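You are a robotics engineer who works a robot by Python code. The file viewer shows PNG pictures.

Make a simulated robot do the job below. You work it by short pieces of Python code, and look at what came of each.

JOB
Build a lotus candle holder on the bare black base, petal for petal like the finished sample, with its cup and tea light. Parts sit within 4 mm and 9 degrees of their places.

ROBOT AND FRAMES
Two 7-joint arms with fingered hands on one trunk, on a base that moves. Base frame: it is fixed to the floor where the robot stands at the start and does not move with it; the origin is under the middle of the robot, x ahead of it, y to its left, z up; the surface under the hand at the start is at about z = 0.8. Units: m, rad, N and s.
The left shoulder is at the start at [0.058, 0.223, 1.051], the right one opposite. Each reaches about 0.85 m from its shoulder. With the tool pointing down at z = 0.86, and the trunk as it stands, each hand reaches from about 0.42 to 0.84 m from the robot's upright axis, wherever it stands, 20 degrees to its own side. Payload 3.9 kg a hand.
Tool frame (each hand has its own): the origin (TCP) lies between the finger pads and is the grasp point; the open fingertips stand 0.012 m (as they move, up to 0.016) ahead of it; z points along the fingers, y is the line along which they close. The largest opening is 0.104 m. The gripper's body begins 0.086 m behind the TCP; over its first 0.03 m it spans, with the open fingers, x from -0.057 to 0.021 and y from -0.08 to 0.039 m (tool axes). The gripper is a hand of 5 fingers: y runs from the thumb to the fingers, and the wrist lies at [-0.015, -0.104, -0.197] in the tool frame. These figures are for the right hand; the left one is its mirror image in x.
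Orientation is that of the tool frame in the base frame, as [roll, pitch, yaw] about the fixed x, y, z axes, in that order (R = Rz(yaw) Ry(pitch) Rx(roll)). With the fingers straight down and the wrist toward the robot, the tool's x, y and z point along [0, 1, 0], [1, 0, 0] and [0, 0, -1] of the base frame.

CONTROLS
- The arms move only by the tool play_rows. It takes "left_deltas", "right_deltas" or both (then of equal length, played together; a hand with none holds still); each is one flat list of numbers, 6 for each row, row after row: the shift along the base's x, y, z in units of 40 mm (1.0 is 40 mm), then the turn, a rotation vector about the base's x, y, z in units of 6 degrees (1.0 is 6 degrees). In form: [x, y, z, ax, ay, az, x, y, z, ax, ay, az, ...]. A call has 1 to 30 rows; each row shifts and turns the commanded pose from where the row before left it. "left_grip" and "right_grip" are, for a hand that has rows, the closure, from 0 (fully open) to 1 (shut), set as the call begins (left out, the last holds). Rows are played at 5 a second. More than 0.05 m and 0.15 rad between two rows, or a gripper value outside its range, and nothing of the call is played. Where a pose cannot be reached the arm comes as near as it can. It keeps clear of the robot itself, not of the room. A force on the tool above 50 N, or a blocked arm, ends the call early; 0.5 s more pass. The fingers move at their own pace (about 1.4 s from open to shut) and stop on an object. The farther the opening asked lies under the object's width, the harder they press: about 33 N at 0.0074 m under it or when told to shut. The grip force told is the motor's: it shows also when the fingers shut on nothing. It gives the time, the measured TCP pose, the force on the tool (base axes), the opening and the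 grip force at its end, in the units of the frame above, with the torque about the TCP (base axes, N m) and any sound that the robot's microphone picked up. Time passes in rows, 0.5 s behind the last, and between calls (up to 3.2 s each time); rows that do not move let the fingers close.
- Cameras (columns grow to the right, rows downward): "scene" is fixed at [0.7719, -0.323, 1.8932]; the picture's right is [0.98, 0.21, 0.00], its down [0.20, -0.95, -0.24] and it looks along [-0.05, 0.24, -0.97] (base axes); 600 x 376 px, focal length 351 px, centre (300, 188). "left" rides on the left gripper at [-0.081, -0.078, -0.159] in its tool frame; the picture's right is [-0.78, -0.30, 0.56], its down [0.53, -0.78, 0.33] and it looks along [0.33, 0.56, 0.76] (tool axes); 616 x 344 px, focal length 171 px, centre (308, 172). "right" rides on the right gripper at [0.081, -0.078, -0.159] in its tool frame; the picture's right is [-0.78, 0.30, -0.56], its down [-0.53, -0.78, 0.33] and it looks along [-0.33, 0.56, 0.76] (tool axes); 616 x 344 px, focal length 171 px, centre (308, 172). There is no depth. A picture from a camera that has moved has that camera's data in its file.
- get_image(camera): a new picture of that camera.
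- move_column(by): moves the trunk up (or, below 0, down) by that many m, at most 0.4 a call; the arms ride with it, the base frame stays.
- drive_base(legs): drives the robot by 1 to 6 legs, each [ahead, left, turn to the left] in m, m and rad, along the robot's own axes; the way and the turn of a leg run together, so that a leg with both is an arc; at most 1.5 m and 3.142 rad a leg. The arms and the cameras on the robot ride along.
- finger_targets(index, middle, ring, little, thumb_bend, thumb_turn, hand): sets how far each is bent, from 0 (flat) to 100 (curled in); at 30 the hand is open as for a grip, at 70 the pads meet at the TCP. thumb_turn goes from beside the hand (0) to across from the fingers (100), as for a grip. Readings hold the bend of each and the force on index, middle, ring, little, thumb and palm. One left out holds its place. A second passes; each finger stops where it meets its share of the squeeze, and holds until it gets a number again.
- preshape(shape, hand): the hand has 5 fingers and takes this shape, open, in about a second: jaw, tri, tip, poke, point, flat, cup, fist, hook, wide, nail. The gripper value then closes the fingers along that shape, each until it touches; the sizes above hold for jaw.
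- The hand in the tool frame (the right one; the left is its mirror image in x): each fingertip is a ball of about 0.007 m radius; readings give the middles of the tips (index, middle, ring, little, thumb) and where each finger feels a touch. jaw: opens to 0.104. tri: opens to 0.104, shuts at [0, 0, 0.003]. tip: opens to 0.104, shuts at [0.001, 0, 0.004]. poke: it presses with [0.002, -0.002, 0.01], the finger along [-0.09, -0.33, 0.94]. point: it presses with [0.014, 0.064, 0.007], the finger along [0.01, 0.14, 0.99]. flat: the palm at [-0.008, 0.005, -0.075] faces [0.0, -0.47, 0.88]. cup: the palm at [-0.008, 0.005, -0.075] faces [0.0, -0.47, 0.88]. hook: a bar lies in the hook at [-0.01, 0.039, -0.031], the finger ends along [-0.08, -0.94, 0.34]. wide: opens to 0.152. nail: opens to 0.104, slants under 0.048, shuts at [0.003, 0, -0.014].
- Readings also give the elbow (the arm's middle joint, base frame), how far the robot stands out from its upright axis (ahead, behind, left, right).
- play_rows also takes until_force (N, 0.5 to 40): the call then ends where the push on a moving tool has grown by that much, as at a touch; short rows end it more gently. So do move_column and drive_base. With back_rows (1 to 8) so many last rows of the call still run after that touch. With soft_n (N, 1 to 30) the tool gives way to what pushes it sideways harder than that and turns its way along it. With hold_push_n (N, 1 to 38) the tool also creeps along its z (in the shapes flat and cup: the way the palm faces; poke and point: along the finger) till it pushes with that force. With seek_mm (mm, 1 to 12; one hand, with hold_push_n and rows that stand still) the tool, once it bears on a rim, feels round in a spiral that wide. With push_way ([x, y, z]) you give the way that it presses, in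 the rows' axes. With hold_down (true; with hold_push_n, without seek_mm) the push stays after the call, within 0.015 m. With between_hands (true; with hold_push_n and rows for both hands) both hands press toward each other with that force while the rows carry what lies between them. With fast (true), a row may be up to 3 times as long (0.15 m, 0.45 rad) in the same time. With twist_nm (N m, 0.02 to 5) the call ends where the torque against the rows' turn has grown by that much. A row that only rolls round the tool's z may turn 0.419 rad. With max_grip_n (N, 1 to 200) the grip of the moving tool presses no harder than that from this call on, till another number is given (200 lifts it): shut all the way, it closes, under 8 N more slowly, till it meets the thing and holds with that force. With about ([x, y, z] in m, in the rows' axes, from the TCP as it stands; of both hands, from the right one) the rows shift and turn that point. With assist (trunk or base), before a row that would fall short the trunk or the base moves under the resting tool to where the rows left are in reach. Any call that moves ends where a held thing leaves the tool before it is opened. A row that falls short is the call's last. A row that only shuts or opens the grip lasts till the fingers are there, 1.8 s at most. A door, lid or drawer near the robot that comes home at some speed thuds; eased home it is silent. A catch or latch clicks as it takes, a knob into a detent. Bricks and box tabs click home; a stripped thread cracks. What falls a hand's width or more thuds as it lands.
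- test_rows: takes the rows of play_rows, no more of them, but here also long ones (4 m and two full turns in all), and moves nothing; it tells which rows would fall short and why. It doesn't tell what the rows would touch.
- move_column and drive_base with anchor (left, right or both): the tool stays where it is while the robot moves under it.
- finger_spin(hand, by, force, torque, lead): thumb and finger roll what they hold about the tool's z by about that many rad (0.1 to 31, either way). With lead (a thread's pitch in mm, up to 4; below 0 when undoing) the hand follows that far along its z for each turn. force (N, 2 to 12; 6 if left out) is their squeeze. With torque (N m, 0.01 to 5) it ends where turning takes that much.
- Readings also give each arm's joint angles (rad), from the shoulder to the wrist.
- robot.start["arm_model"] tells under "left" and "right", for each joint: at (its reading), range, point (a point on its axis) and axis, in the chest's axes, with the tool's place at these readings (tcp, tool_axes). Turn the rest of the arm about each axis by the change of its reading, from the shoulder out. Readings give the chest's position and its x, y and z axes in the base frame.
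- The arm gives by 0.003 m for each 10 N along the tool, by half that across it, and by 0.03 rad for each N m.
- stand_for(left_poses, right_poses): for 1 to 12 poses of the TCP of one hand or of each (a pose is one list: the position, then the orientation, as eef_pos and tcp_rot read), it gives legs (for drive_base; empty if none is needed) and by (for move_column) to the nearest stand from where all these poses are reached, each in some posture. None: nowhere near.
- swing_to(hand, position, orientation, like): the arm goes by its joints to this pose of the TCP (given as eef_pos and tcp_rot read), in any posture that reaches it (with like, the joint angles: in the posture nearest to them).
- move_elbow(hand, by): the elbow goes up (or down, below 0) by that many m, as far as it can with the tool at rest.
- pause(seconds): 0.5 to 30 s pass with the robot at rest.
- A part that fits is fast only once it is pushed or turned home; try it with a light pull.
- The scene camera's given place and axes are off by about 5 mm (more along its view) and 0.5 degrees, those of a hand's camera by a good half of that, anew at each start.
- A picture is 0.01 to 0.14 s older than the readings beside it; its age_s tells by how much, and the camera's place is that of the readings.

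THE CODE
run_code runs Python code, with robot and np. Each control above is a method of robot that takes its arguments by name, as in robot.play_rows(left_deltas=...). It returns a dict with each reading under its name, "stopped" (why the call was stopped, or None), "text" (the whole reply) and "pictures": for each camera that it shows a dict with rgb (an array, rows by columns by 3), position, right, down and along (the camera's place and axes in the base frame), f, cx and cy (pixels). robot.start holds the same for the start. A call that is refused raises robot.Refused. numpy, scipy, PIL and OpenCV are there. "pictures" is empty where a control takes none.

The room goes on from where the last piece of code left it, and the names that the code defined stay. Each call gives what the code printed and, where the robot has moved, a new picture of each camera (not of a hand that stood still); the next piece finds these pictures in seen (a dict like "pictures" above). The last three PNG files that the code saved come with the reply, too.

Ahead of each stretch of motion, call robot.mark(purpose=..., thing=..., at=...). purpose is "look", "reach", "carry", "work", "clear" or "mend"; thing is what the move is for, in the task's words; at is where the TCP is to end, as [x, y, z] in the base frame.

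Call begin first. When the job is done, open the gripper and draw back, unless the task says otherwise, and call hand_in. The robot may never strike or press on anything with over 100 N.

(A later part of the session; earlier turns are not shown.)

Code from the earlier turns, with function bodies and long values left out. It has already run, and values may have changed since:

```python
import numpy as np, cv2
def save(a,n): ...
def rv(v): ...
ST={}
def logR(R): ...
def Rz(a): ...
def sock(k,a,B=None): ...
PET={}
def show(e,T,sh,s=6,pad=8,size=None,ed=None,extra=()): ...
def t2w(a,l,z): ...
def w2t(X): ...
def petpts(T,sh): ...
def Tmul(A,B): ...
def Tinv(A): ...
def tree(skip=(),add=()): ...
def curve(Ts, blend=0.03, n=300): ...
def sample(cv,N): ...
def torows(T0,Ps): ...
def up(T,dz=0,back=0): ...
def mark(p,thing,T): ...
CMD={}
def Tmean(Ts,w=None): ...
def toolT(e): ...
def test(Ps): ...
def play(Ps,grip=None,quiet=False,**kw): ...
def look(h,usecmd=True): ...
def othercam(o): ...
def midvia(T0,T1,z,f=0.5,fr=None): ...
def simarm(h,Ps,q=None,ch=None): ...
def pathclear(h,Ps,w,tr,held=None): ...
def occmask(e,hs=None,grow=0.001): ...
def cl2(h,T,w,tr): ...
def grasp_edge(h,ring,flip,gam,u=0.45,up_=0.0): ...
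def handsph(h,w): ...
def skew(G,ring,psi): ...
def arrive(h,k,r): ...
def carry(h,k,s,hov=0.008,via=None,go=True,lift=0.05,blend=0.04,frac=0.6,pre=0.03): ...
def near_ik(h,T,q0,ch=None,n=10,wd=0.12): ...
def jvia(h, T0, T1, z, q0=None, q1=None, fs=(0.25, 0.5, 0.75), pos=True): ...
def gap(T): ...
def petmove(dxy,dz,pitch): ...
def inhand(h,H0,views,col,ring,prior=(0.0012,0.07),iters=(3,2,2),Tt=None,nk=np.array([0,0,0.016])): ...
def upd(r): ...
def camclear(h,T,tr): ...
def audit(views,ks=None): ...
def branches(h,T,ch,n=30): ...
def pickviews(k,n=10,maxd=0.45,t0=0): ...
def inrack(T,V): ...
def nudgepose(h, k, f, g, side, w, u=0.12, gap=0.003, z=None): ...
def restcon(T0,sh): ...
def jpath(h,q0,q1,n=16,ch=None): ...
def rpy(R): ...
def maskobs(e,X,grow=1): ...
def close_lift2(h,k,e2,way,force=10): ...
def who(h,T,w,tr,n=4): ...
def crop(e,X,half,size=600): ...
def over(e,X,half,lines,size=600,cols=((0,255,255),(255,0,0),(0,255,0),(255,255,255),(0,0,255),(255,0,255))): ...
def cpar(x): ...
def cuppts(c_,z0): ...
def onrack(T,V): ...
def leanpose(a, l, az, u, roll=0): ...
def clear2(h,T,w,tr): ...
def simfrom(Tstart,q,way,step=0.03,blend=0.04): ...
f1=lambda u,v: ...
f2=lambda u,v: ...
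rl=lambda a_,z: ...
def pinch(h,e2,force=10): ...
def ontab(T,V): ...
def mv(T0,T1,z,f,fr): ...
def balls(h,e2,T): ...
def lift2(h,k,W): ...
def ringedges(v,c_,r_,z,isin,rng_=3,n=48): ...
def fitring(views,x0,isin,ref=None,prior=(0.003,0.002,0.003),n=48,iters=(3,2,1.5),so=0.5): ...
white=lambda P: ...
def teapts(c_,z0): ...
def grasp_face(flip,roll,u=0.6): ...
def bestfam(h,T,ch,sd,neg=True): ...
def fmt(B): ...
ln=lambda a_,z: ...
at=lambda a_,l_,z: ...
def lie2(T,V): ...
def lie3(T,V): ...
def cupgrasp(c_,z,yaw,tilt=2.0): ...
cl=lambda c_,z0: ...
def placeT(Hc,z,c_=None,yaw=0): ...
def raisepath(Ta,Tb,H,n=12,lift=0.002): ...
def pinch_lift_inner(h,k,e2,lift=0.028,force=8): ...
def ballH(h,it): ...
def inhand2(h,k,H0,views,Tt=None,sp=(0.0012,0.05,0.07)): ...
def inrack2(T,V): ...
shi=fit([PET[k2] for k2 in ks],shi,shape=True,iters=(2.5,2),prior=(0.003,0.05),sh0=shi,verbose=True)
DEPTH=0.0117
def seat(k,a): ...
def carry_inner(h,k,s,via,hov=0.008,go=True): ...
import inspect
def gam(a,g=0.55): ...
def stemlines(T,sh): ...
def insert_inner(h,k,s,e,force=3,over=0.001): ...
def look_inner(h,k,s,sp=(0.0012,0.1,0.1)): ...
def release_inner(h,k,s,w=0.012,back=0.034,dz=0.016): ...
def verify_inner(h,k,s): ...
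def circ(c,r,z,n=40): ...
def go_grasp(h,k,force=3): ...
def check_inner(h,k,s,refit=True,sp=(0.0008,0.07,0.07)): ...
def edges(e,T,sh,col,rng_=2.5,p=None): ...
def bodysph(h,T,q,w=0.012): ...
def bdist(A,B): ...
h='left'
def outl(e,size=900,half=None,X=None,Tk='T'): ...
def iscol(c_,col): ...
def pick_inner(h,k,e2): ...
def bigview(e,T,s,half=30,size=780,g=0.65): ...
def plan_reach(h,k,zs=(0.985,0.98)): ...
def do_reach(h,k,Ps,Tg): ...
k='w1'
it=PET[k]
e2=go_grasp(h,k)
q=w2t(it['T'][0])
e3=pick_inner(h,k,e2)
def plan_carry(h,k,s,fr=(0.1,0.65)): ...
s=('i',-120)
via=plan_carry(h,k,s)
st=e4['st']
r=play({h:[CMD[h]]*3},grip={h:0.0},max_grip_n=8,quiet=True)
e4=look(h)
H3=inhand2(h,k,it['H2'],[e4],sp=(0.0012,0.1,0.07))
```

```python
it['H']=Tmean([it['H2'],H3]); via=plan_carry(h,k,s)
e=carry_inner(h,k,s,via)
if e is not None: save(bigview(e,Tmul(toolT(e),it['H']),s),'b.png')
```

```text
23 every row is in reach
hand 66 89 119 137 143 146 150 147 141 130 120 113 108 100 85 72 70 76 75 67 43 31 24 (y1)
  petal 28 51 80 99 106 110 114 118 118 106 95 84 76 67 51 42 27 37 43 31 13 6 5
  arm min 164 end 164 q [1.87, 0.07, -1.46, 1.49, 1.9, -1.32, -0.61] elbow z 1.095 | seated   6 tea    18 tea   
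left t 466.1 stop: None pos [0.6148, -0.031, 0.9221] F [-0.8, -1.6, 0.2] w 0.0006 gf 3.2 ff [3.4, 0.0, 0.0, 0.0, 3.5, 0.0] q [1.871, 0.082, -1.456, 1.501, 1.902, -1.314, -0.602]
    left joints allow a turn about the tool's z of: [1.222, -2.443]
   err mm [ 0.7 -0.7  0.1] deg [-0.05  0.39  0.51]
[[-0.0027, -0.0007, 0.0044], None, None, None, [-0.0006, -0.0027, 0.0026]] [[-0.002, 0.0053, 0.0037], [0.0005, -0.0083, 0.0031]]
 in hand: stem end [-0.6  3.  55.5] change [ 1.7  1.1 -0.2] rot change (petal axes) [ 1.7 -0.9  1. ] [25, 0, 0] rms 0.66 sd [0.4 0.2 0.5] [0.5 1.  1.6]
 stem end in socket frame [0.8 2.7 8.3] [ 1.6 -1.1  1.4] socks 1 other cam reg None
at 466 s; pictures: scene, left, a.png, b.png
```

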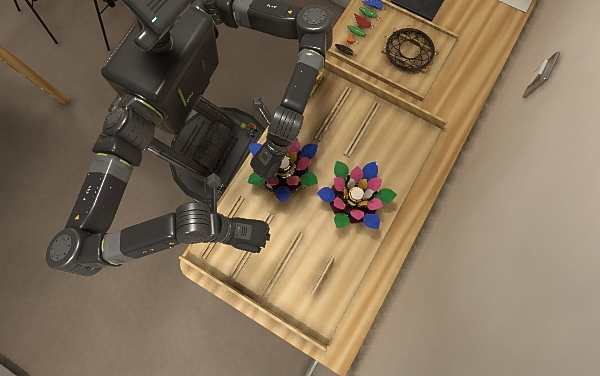

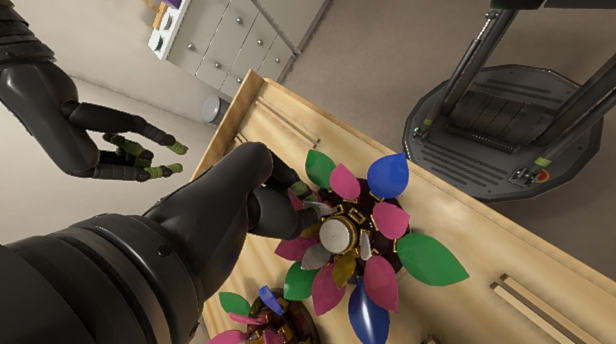

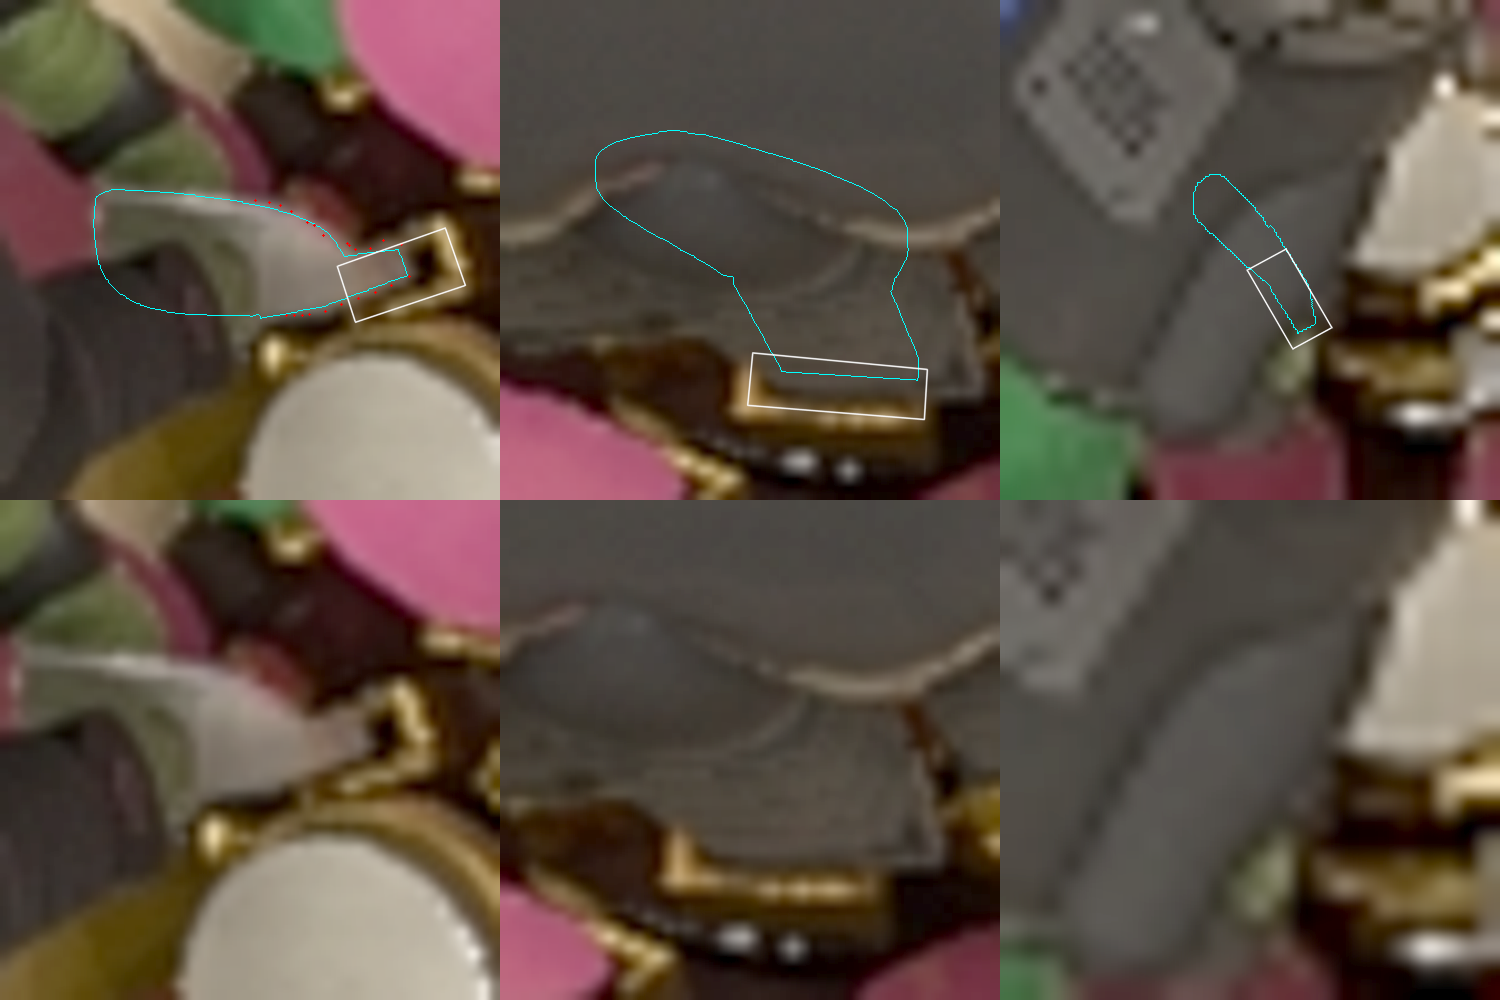

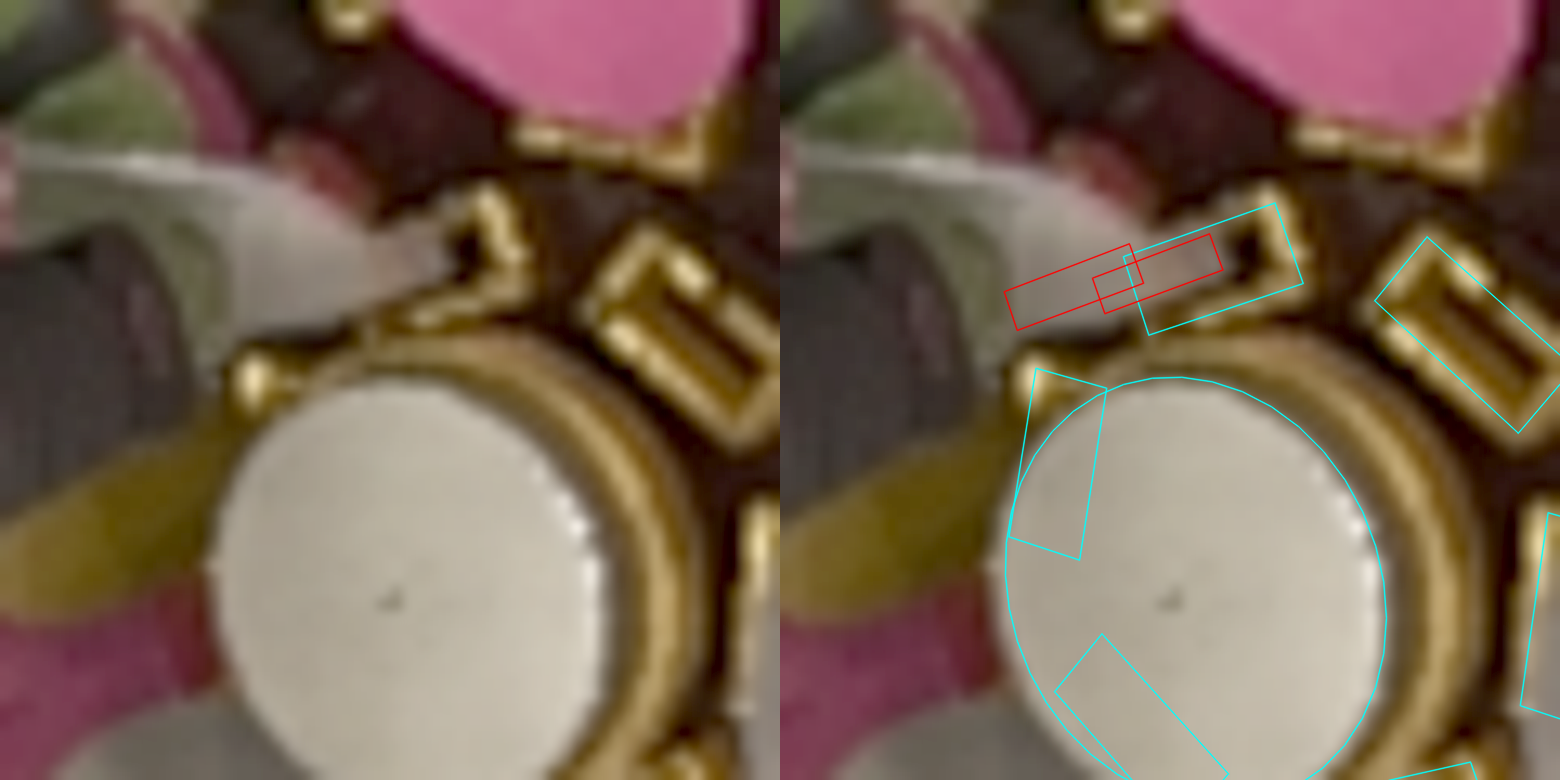

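```python
H=it['H']; it['H']=(H[0]-H[1][:,1]*0.0006,H[1])
E_=insert_inner(h,k,s,e,force=2.5)
```

```text
None of 12 [0.3, -0.9, 2.3] w 0.0009 gf 6.3 [4.2, 0.1, 0.0, 0.0, 4.7, 0.0] []
 unchanged grip: stem end [  0.4   0.4 -11.4] [ 0.2  0.1 -0.1]
 in hand: stem end [-1.2  0.3 56. ] change [-0.1 -2.6  0.5] rot change (petal axes) [-0.4  3.7  1.4] [8, 0, 0] rms 0.30 sd [0.7 0.4 0.7] [1.7 2.  2.8]
 fitted: stem end [ -2.2   0.  -11.3] [-0.2  3.8  1.3]
at 469 s; pictures: scene, left, a.png
```

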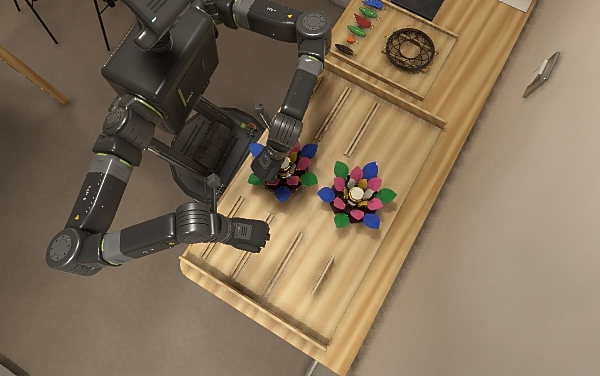

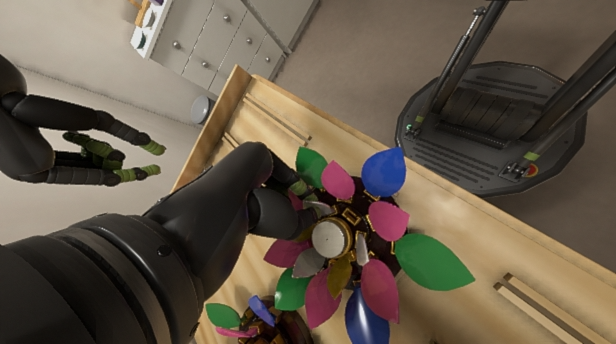

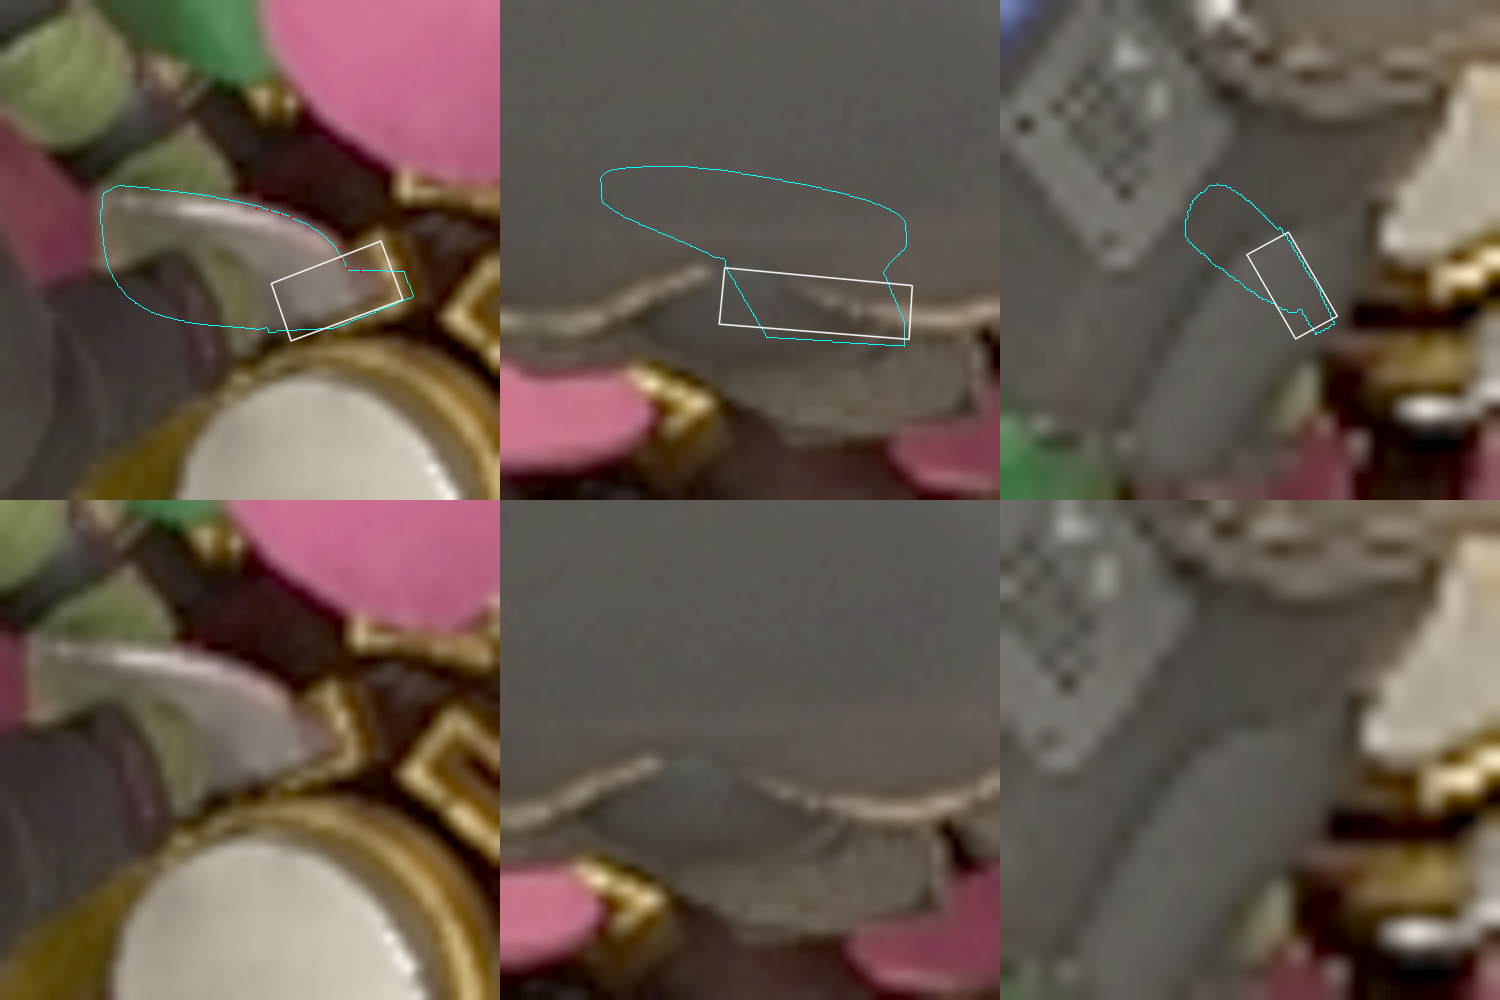

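```python
e=release_inner(h,k,s)
Ps,Tg=plan_reach(h,'y3',(0.98,0.965))
```

```text
opened 0.0117 [-1.4, -0.1, 1.0] [0.1, 0.0, 0.0, 0.0, 0.1, 0.1]
left t 472.2 stop: None pos [0.6082, -0.0376, 0.9503] F [-0.5, 0.0, -0.3] w 0.0117 gf 0.0 ff [0.1, 0.0, 0.1, 0.0, 0.1, 0.0] q [1.92, 0.03, -1.422, 1.429, 1.951, -1.393, -0.62]
    left joints allow a turn about the tool's z of: [1.047, -2.269]
 placed w1 ('i', -120) [-1.4 -0.8 -8.9] [-0.2  5.3  2.5] [39, 0, 0]
21 every row is in reach
hand 27 42 56 52 48 49 55 58 61 66 76 87 99 113 130 111 83 58 40 25 20 (w1)
  arm min 184 end 200 q [2.13, 1.09, -1.78, 2.07, 1.59, -1.46, 0.9] elbow z 1.110
at 472 s; pictures: scene, left, a.png
```

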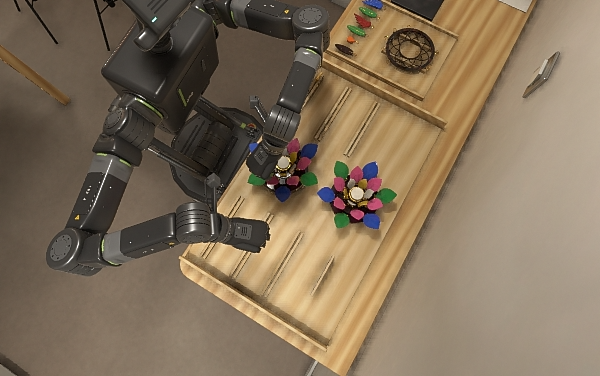

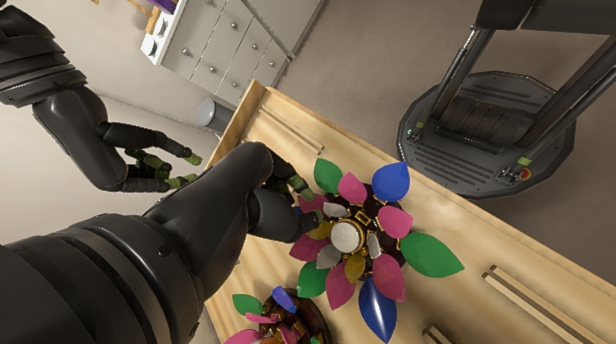

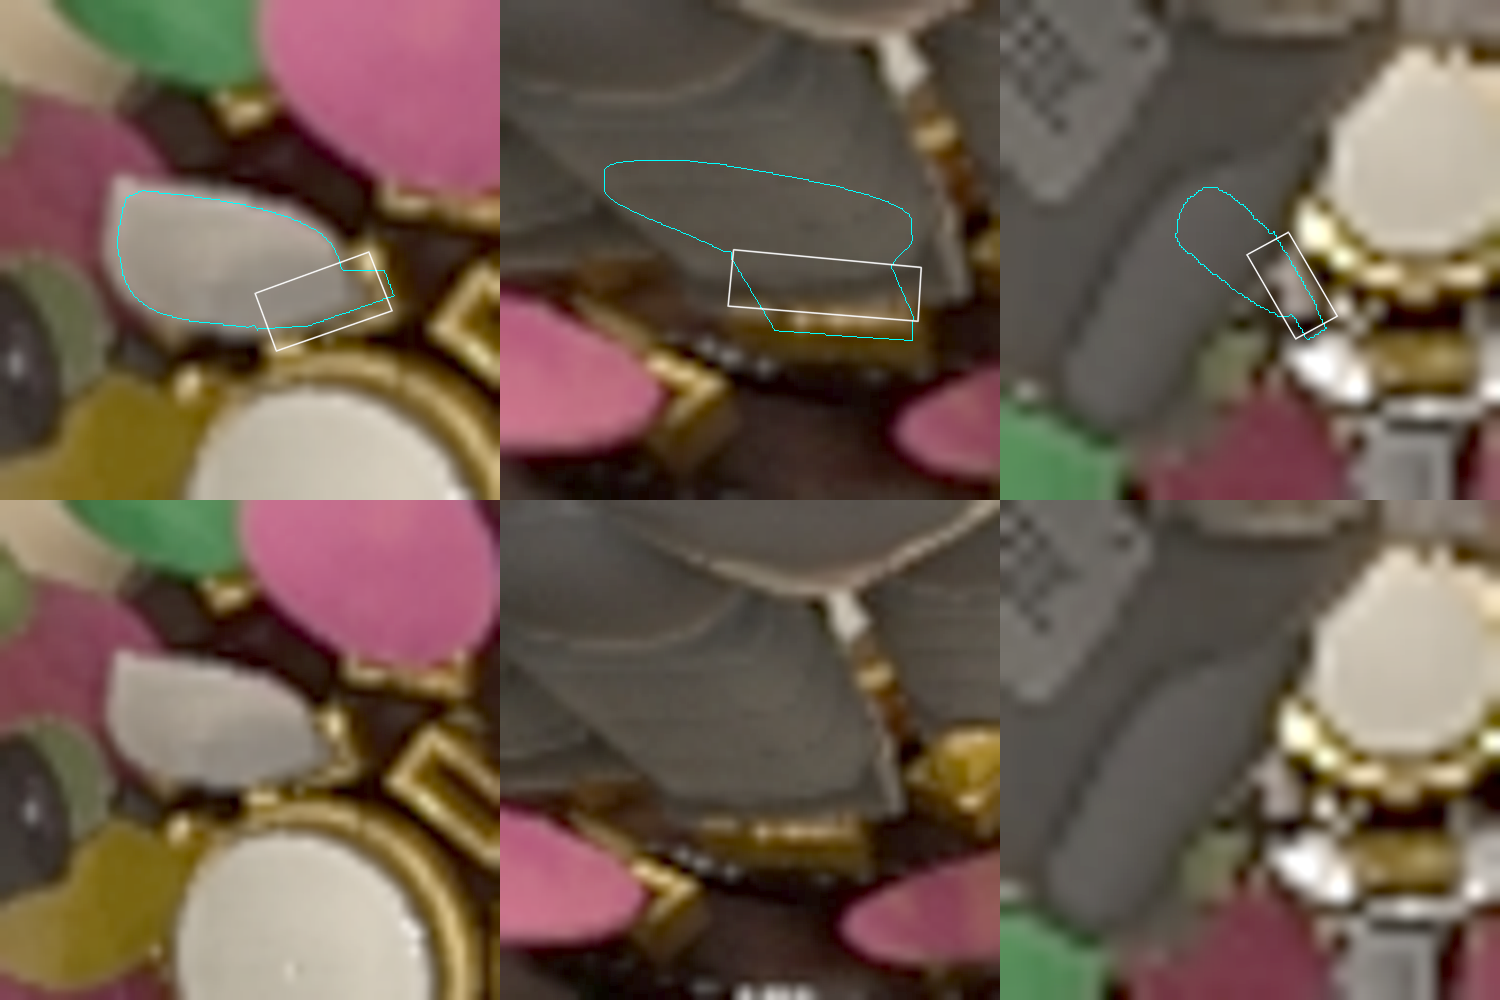

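```python
k='y3'; it=PET[k]; e=do_reach(h,k,Ps,Tg)
er=othercam('right'); es=look('scene'); audit([er,es,PET['w1']['views'][0],PET['y1']['views'][0],PET['y2']['views'][0]],['w1','w2','w3','y1','y2']); save(outl(er,900,70),'b.png')
```

```text
left t 476.8 stop: None pos [0.7037, 0.3294, 0.9021] F [0.9, -1.0, 0.3] w 0.018 gf 0.1 ff [0.0, 0.0, 0.1, 0.0, 0.1, 0.0] q [2.133, 1.089, -1.784, 2.079, 1.6, -1.463, 0.904]
    left joints allow a turn about the tool's z of: [2.793, -2.443]
   err mm [-2.2  1.1  0.9] deg [ 0.1   0.26 -0.26]
 socks 0 []
 was bend [0.68   0.3361 0.8325] dir -17.1 beta 4.9 roll 0.5 zmin 0.8102 stem 0.8102 tip 0.8756
 now bend [0.6794 0.3364 0.8328] dir -17.0 beta 5.1 roll 0.4 zmin 0.8105 stem 0.8105 tip 0.8758 [51, 51, 38, 40, 34, 35, 29] [0.2 0.2 0.3]
[-0.0719  0.3355  0.8107]
  y1 ('i', -60) stem end [  2.7   0.3 -12.4] tilt [ 0.5  0.5 -2. ] [31, 0, 12, 28, 4]
  y2 ('i', 60) stem end [  0.4  -0.1 -11.2] tilt [ 0.   2.8 -0.1] [46, 17, 47, 46, 37]
  w1 ('i', -120) stem end [ -1.1  -0.2 -10.5] tilt [-0.4  5.2  0.7] [26, 7, 39, 0, 0]
  w2 ('i', 120) stem end [-1.2  0.1 -9.7] tilt [-0.3  4.9  0.2] [52, 20, 37, 52, 35]
  w3 ('i', 0) stem end [  0.4   1.4 -11.1] tilt [ 1.   1.7 -1. ] [44, 7, 22, 22, 26]
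at 477 s; pictures: scene, left, a.png, b.png
```

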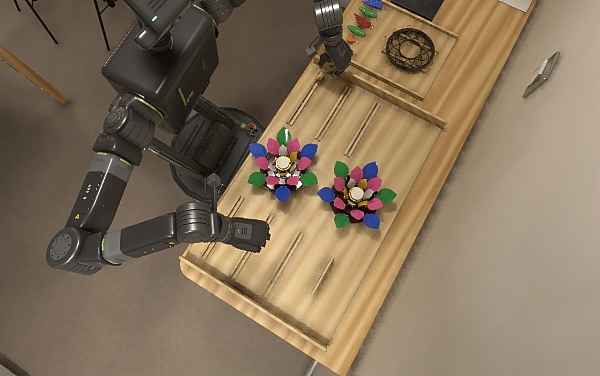

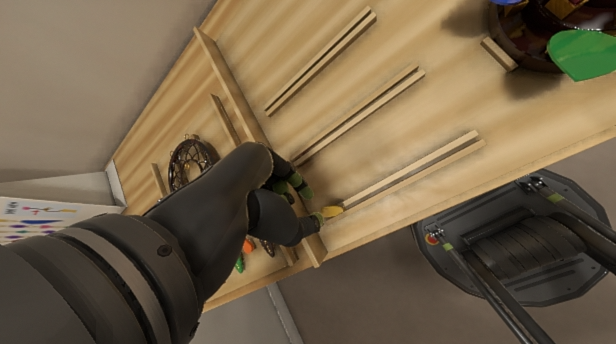

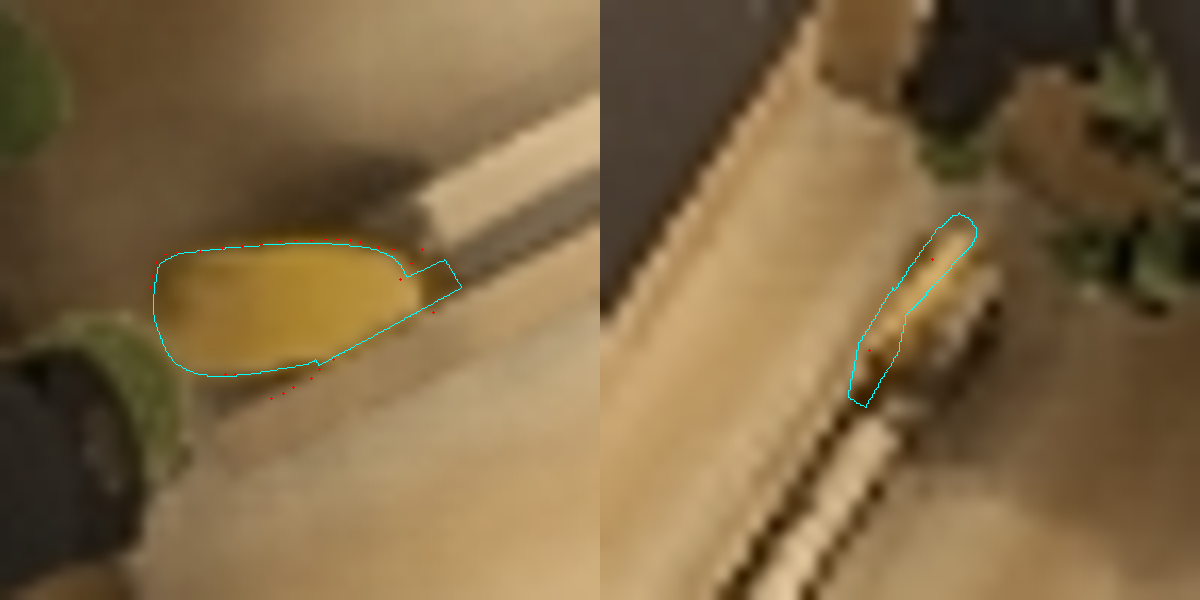

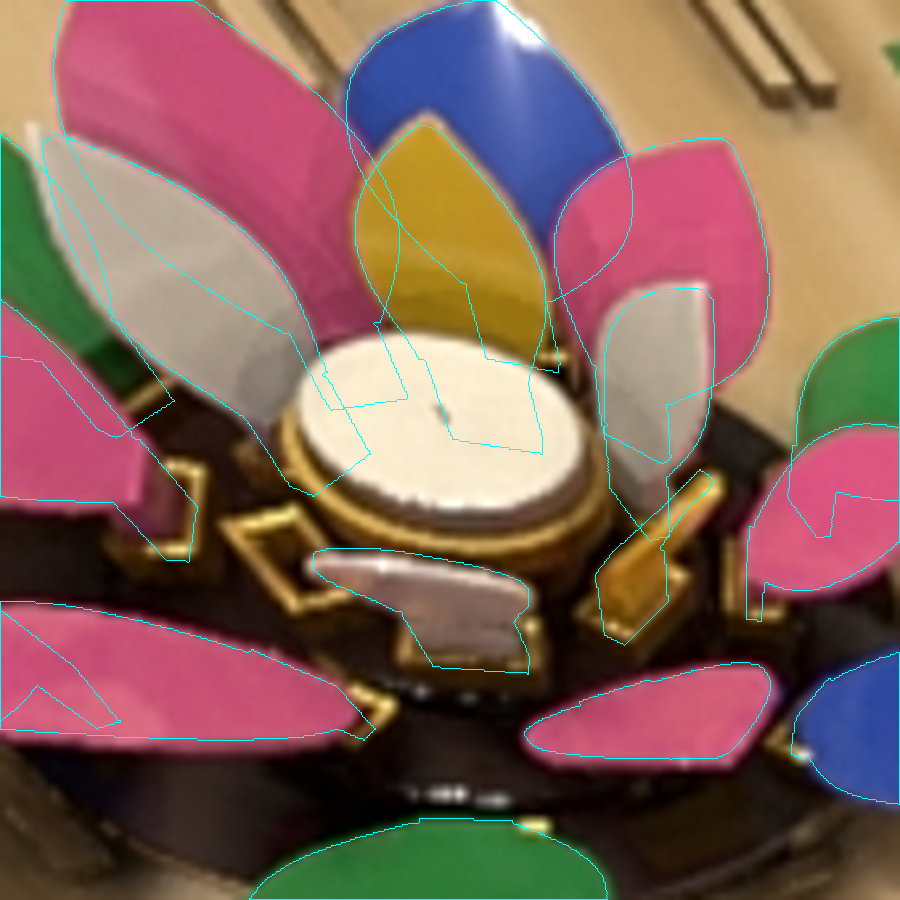

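```python
print(cl2(h,Tmul(it['T'],it['G']),0.018,tree([k])))
e2=go_grasp(h,k)
```

```text
29 racks  38 walls 
left t 478.9 stop: None pos [0.6892, 0.3334, 0.8643] F [0.7, 0.6, 0.5] w 0.018 gf 0.0 ff [0.0, 0.1, 0.0, 0.0, 0.1, 0.0] q [2.063, 1.134, -1.813, 2.161, 1.511, -1.407, 0.949]
    left joints allow a turn about the tool's z of: [3.491, -2.443]
   err mm [-1.3 -0.2 -0.4] deg [ 0.2   0.07 -0.33]
 ball centres in petal [[21.4, 0.6, 46.0], [-9.8, 0.5, 57.1]]
at 479 s; pictures: scene, left, a.png
```

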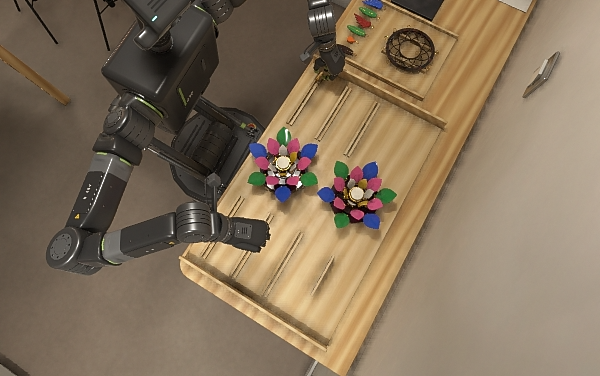

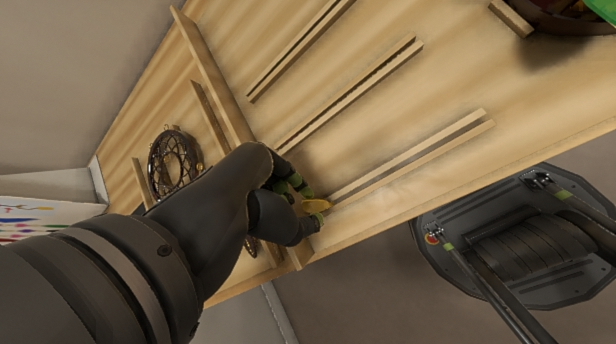

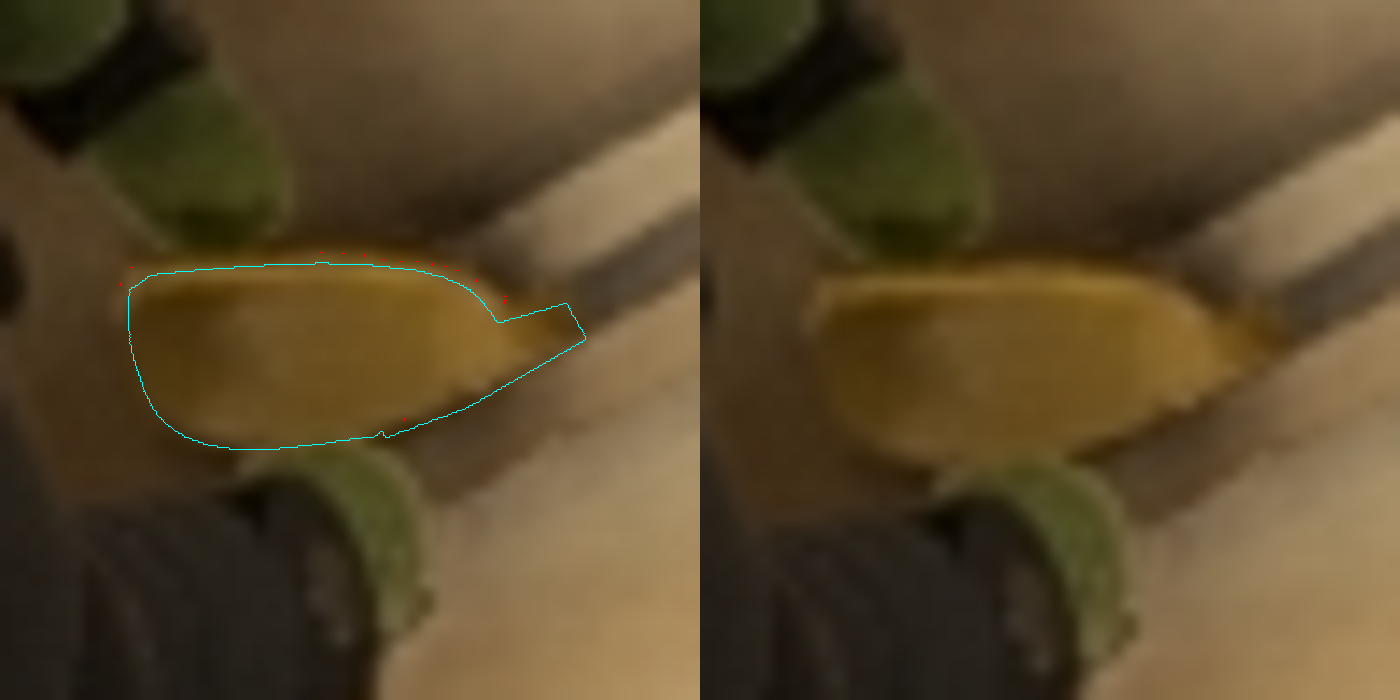

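```python
exec(inspect.getsource(pinch_lift_inner).replace('>0.002','>0.0012')) if False else None
q=w2t(it['T'][0]); it['T']=(t2w(q[0]+0.0008,q[1],0.8105),it['T'][1]); print(np.round((Tmul(it['T'],it['G'])[0]-toolT(e2)[0])*1000,1))
e3=pick_inner(h,k,e2)
it['H']=Tmean([it['H'],it['H2']]); s=('i',180); Tpl=Tmul(seat(*s),Tinv(it['H'])); T0=CMD[h]
def via180():
    Tpl=Tmul(seat(*s),Tinv(it['H'])); T0=CMD[h]; tot=np.degrees(np.arctan2(*(Tpl[1][1::-1,1]))-np.arctan2(*(T0[1][1::-1,1])))%360-360; Rres=logR(Tpl[1]@(Rz(tot)@T0[1]).T); print(tot,np.degrees(Rres))
    def v(f,z,fr): p=T0[0]*(1-f)+Tpl[0]*f; p[2]=z; return p,Rz(tot*fr)@rv(Rz(tot).T@Rres*fr)@T0[1]
    return [v(0.1,0.96,0.12),v(0.45,0.99,0.5),v(0.78,0.995,0.84),(np.r_[Tpl[0][:2]+sock(*s)[1][:2,0]*0.004,0.99],Tpl[1])]
via=via180(); carry_inner(h,k,s,via,go=False)
```

```text
[ 1.6 -0.4 -0.2]
 closed w 0.0 gf 8.2 [7.5, 0.0, 0.0, 0.0, 7.2, 0.0] [1.2, -0.3, 0.0] touch [[0.0003, 0.0029, 0.0038], None, None, None, [0.0001, -0.0008, 0.0026]]
 lifted None gf 8.2 [7.4, 0.0, 0.1, 0.0, 7.4, 0.0] [-0.2, -0.6, 0.4] [[0.0, 0.0026, 0.0043], None, None, None, [-0.0001, -0.0002, 0.0025]] [[-0.0012, 0.008, 0.0043], [0.0001, -0.0055, 0.0028]]
 ball line [-0.095  0.989  0.11 ] mid [-0.5  1.3  3.6] pinch pt [-0.7  1.3  3. ]
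 in hand: stem end [-0.8  8.  55. ] change [ 0.6  3.5 -0.1] rot change (petal axes) [ 0.9 -3.9  1.2] [24] rms 0.61 sd [0.4 0.2 0.7] [0.6 1.2 1.4]
 H1 vs planned [-0.6 -6.1  0.7] [-1.7  6.4 -5.3]
-176.1136843901703 [ 1.441   9.4709 -0.2502]
31 every row is in reach
hand 64 80 101 119 127 130 133 136 139 142 136 131 126 121 115 110 104 99 94 91 89 84 79 73 70 69 72 68 43 30 24 (w2)
  petal 25 41 62 79 88 91 93 96 99 102 105 108 111 107 98 89 80 73 67 58 51 46 45 35 26 25 30 32 13 6 5
  arm min 167 end 167 q [1.86, -0.02, -1.43, 1.36, 2.07, -1.76, -1.68] elbow z 1.090 | seated   5 tea    18 tea
at 482 s; pictures: scene, left, a.png
```

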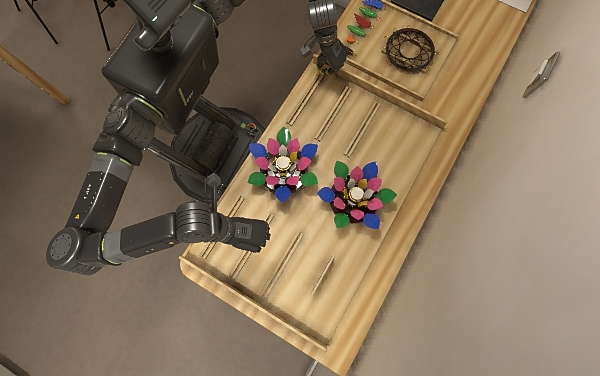

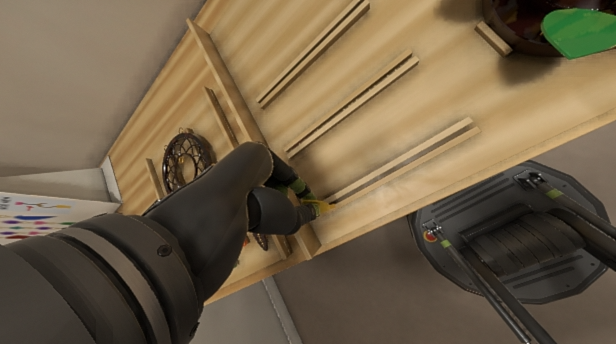

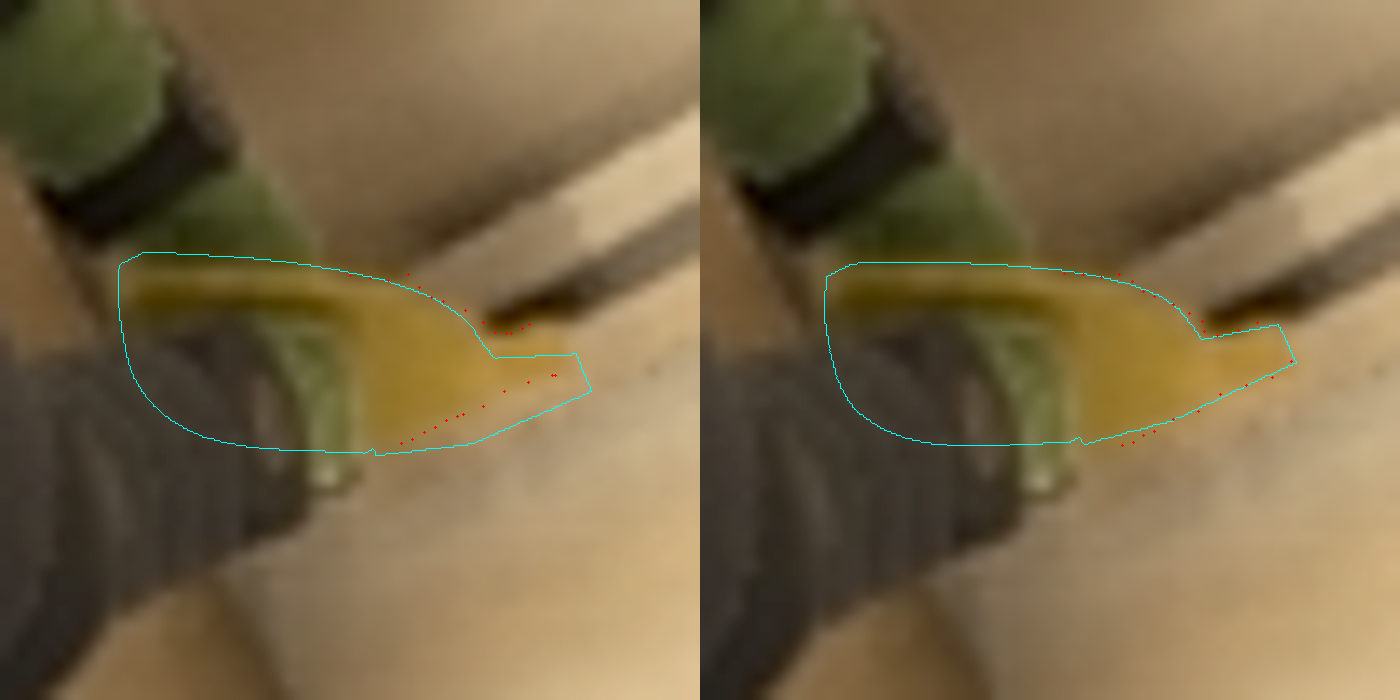

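```python
it['H']=it['H2']; via=via180(); H=it['H']; Tpl=Tmul(seat(*s),Tinv(H)); Th=up(Tpl,DEPTH+0.008); out=sock(*s)[1][:,0]
cv_,L_=curve([CMD[h]]+via+[(Th[0]+out*0.006+[0,0,0.036],Th[1]),(Th[0]+out*0.003+[0,0,0.014],Th[1]),Th],0.035); Ps={h:sample(cv_,30)}
rows=np.array(torows(CMD[h],Ps[h])).reshape(-1,6); print(np.linalg.norm(rows[:,:3],axis=1).max()*0.04,np.radians(np.linalg.norm(rows[:,3:],axis=1).max()*6))
tx=test(Ps); print(tx); tr=tree([k]); print(pathclear(h,Ps[h],0.003,tr,petpts(H,shi)))
qr=np.array(ST['right_joint angles']); Br=bodysph('right',CMD['right'],qr); print(min(bdist(bodysph(h,T,q_[0]),Br) for T,q_ in zip(Ps[h],simarm(h,Ps[h]))))
if 'every row' in tx and np.radians(np.linalg.norm(rows[:,3:],axis=1).max()*6)<0.148:
    mark('carry','yellow petal',Tpl); r=play(Ps)
    if not r['stopped']: e=check_inner(h,k,s); save(bigview(e,Tmul(toolT(e),it['H']),s),'b.png')
```

```text
-176.77913597736674 [ 1.3673  7.4448 -0.1582]
0.03296059888755822 0.11929284650101983
every row is in reach
hand 64 81 103 120 128 131 134 137 140 140 134 129 124 118 113 107 101 96 92 89 86 80 74 70 69 71 69 45 31 24 (w2)
  petal 24 41 63 80 88 91 94 97 100 103 106 109 111 102 93 84 75 69 61 53 47 45 37 27 25 29 33 14 6 5
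  arm min 168 end 168 q [1.87, -0.02, -1.44, 1.38, 2.05, -1.75, -1.68] elbow z 1.093
0.10467354505907078
left t 488.4 stop: None pos [0.6081, 0.0078, 0.9214] F [0.2, -0.7, -0.1] w 0.0 gf 8.6 ff [7.2, 0.0, 0.0, 0.0, 7.4, 0.0] q [1.913, -0.005, -1.487, 1.407, 2.096, -1.712, -1.691]
    left joints allow a turn about the tool's z of: [1.571, -4.189]
   err mm [ 0.6  0.7 -0.7] deg [ 0.01  0.01 -0.16]
 in hand: stem end [-1.2  6.4 54.8] change [-0.4 -1.6 -0.1] rot change (petal axes) [0.4 1.6 3. ] [19, 26, 6] rms 1.23 sd [0.3 0.2 0.4] [0.4 0.8 0.9]
 stem end in socket frame [-2.5 -1.1  8.2] [0.4 1.6 2.9] socks 0 other cam reg None
at 488 s; pictures: scene, left, a.png, b.png
```

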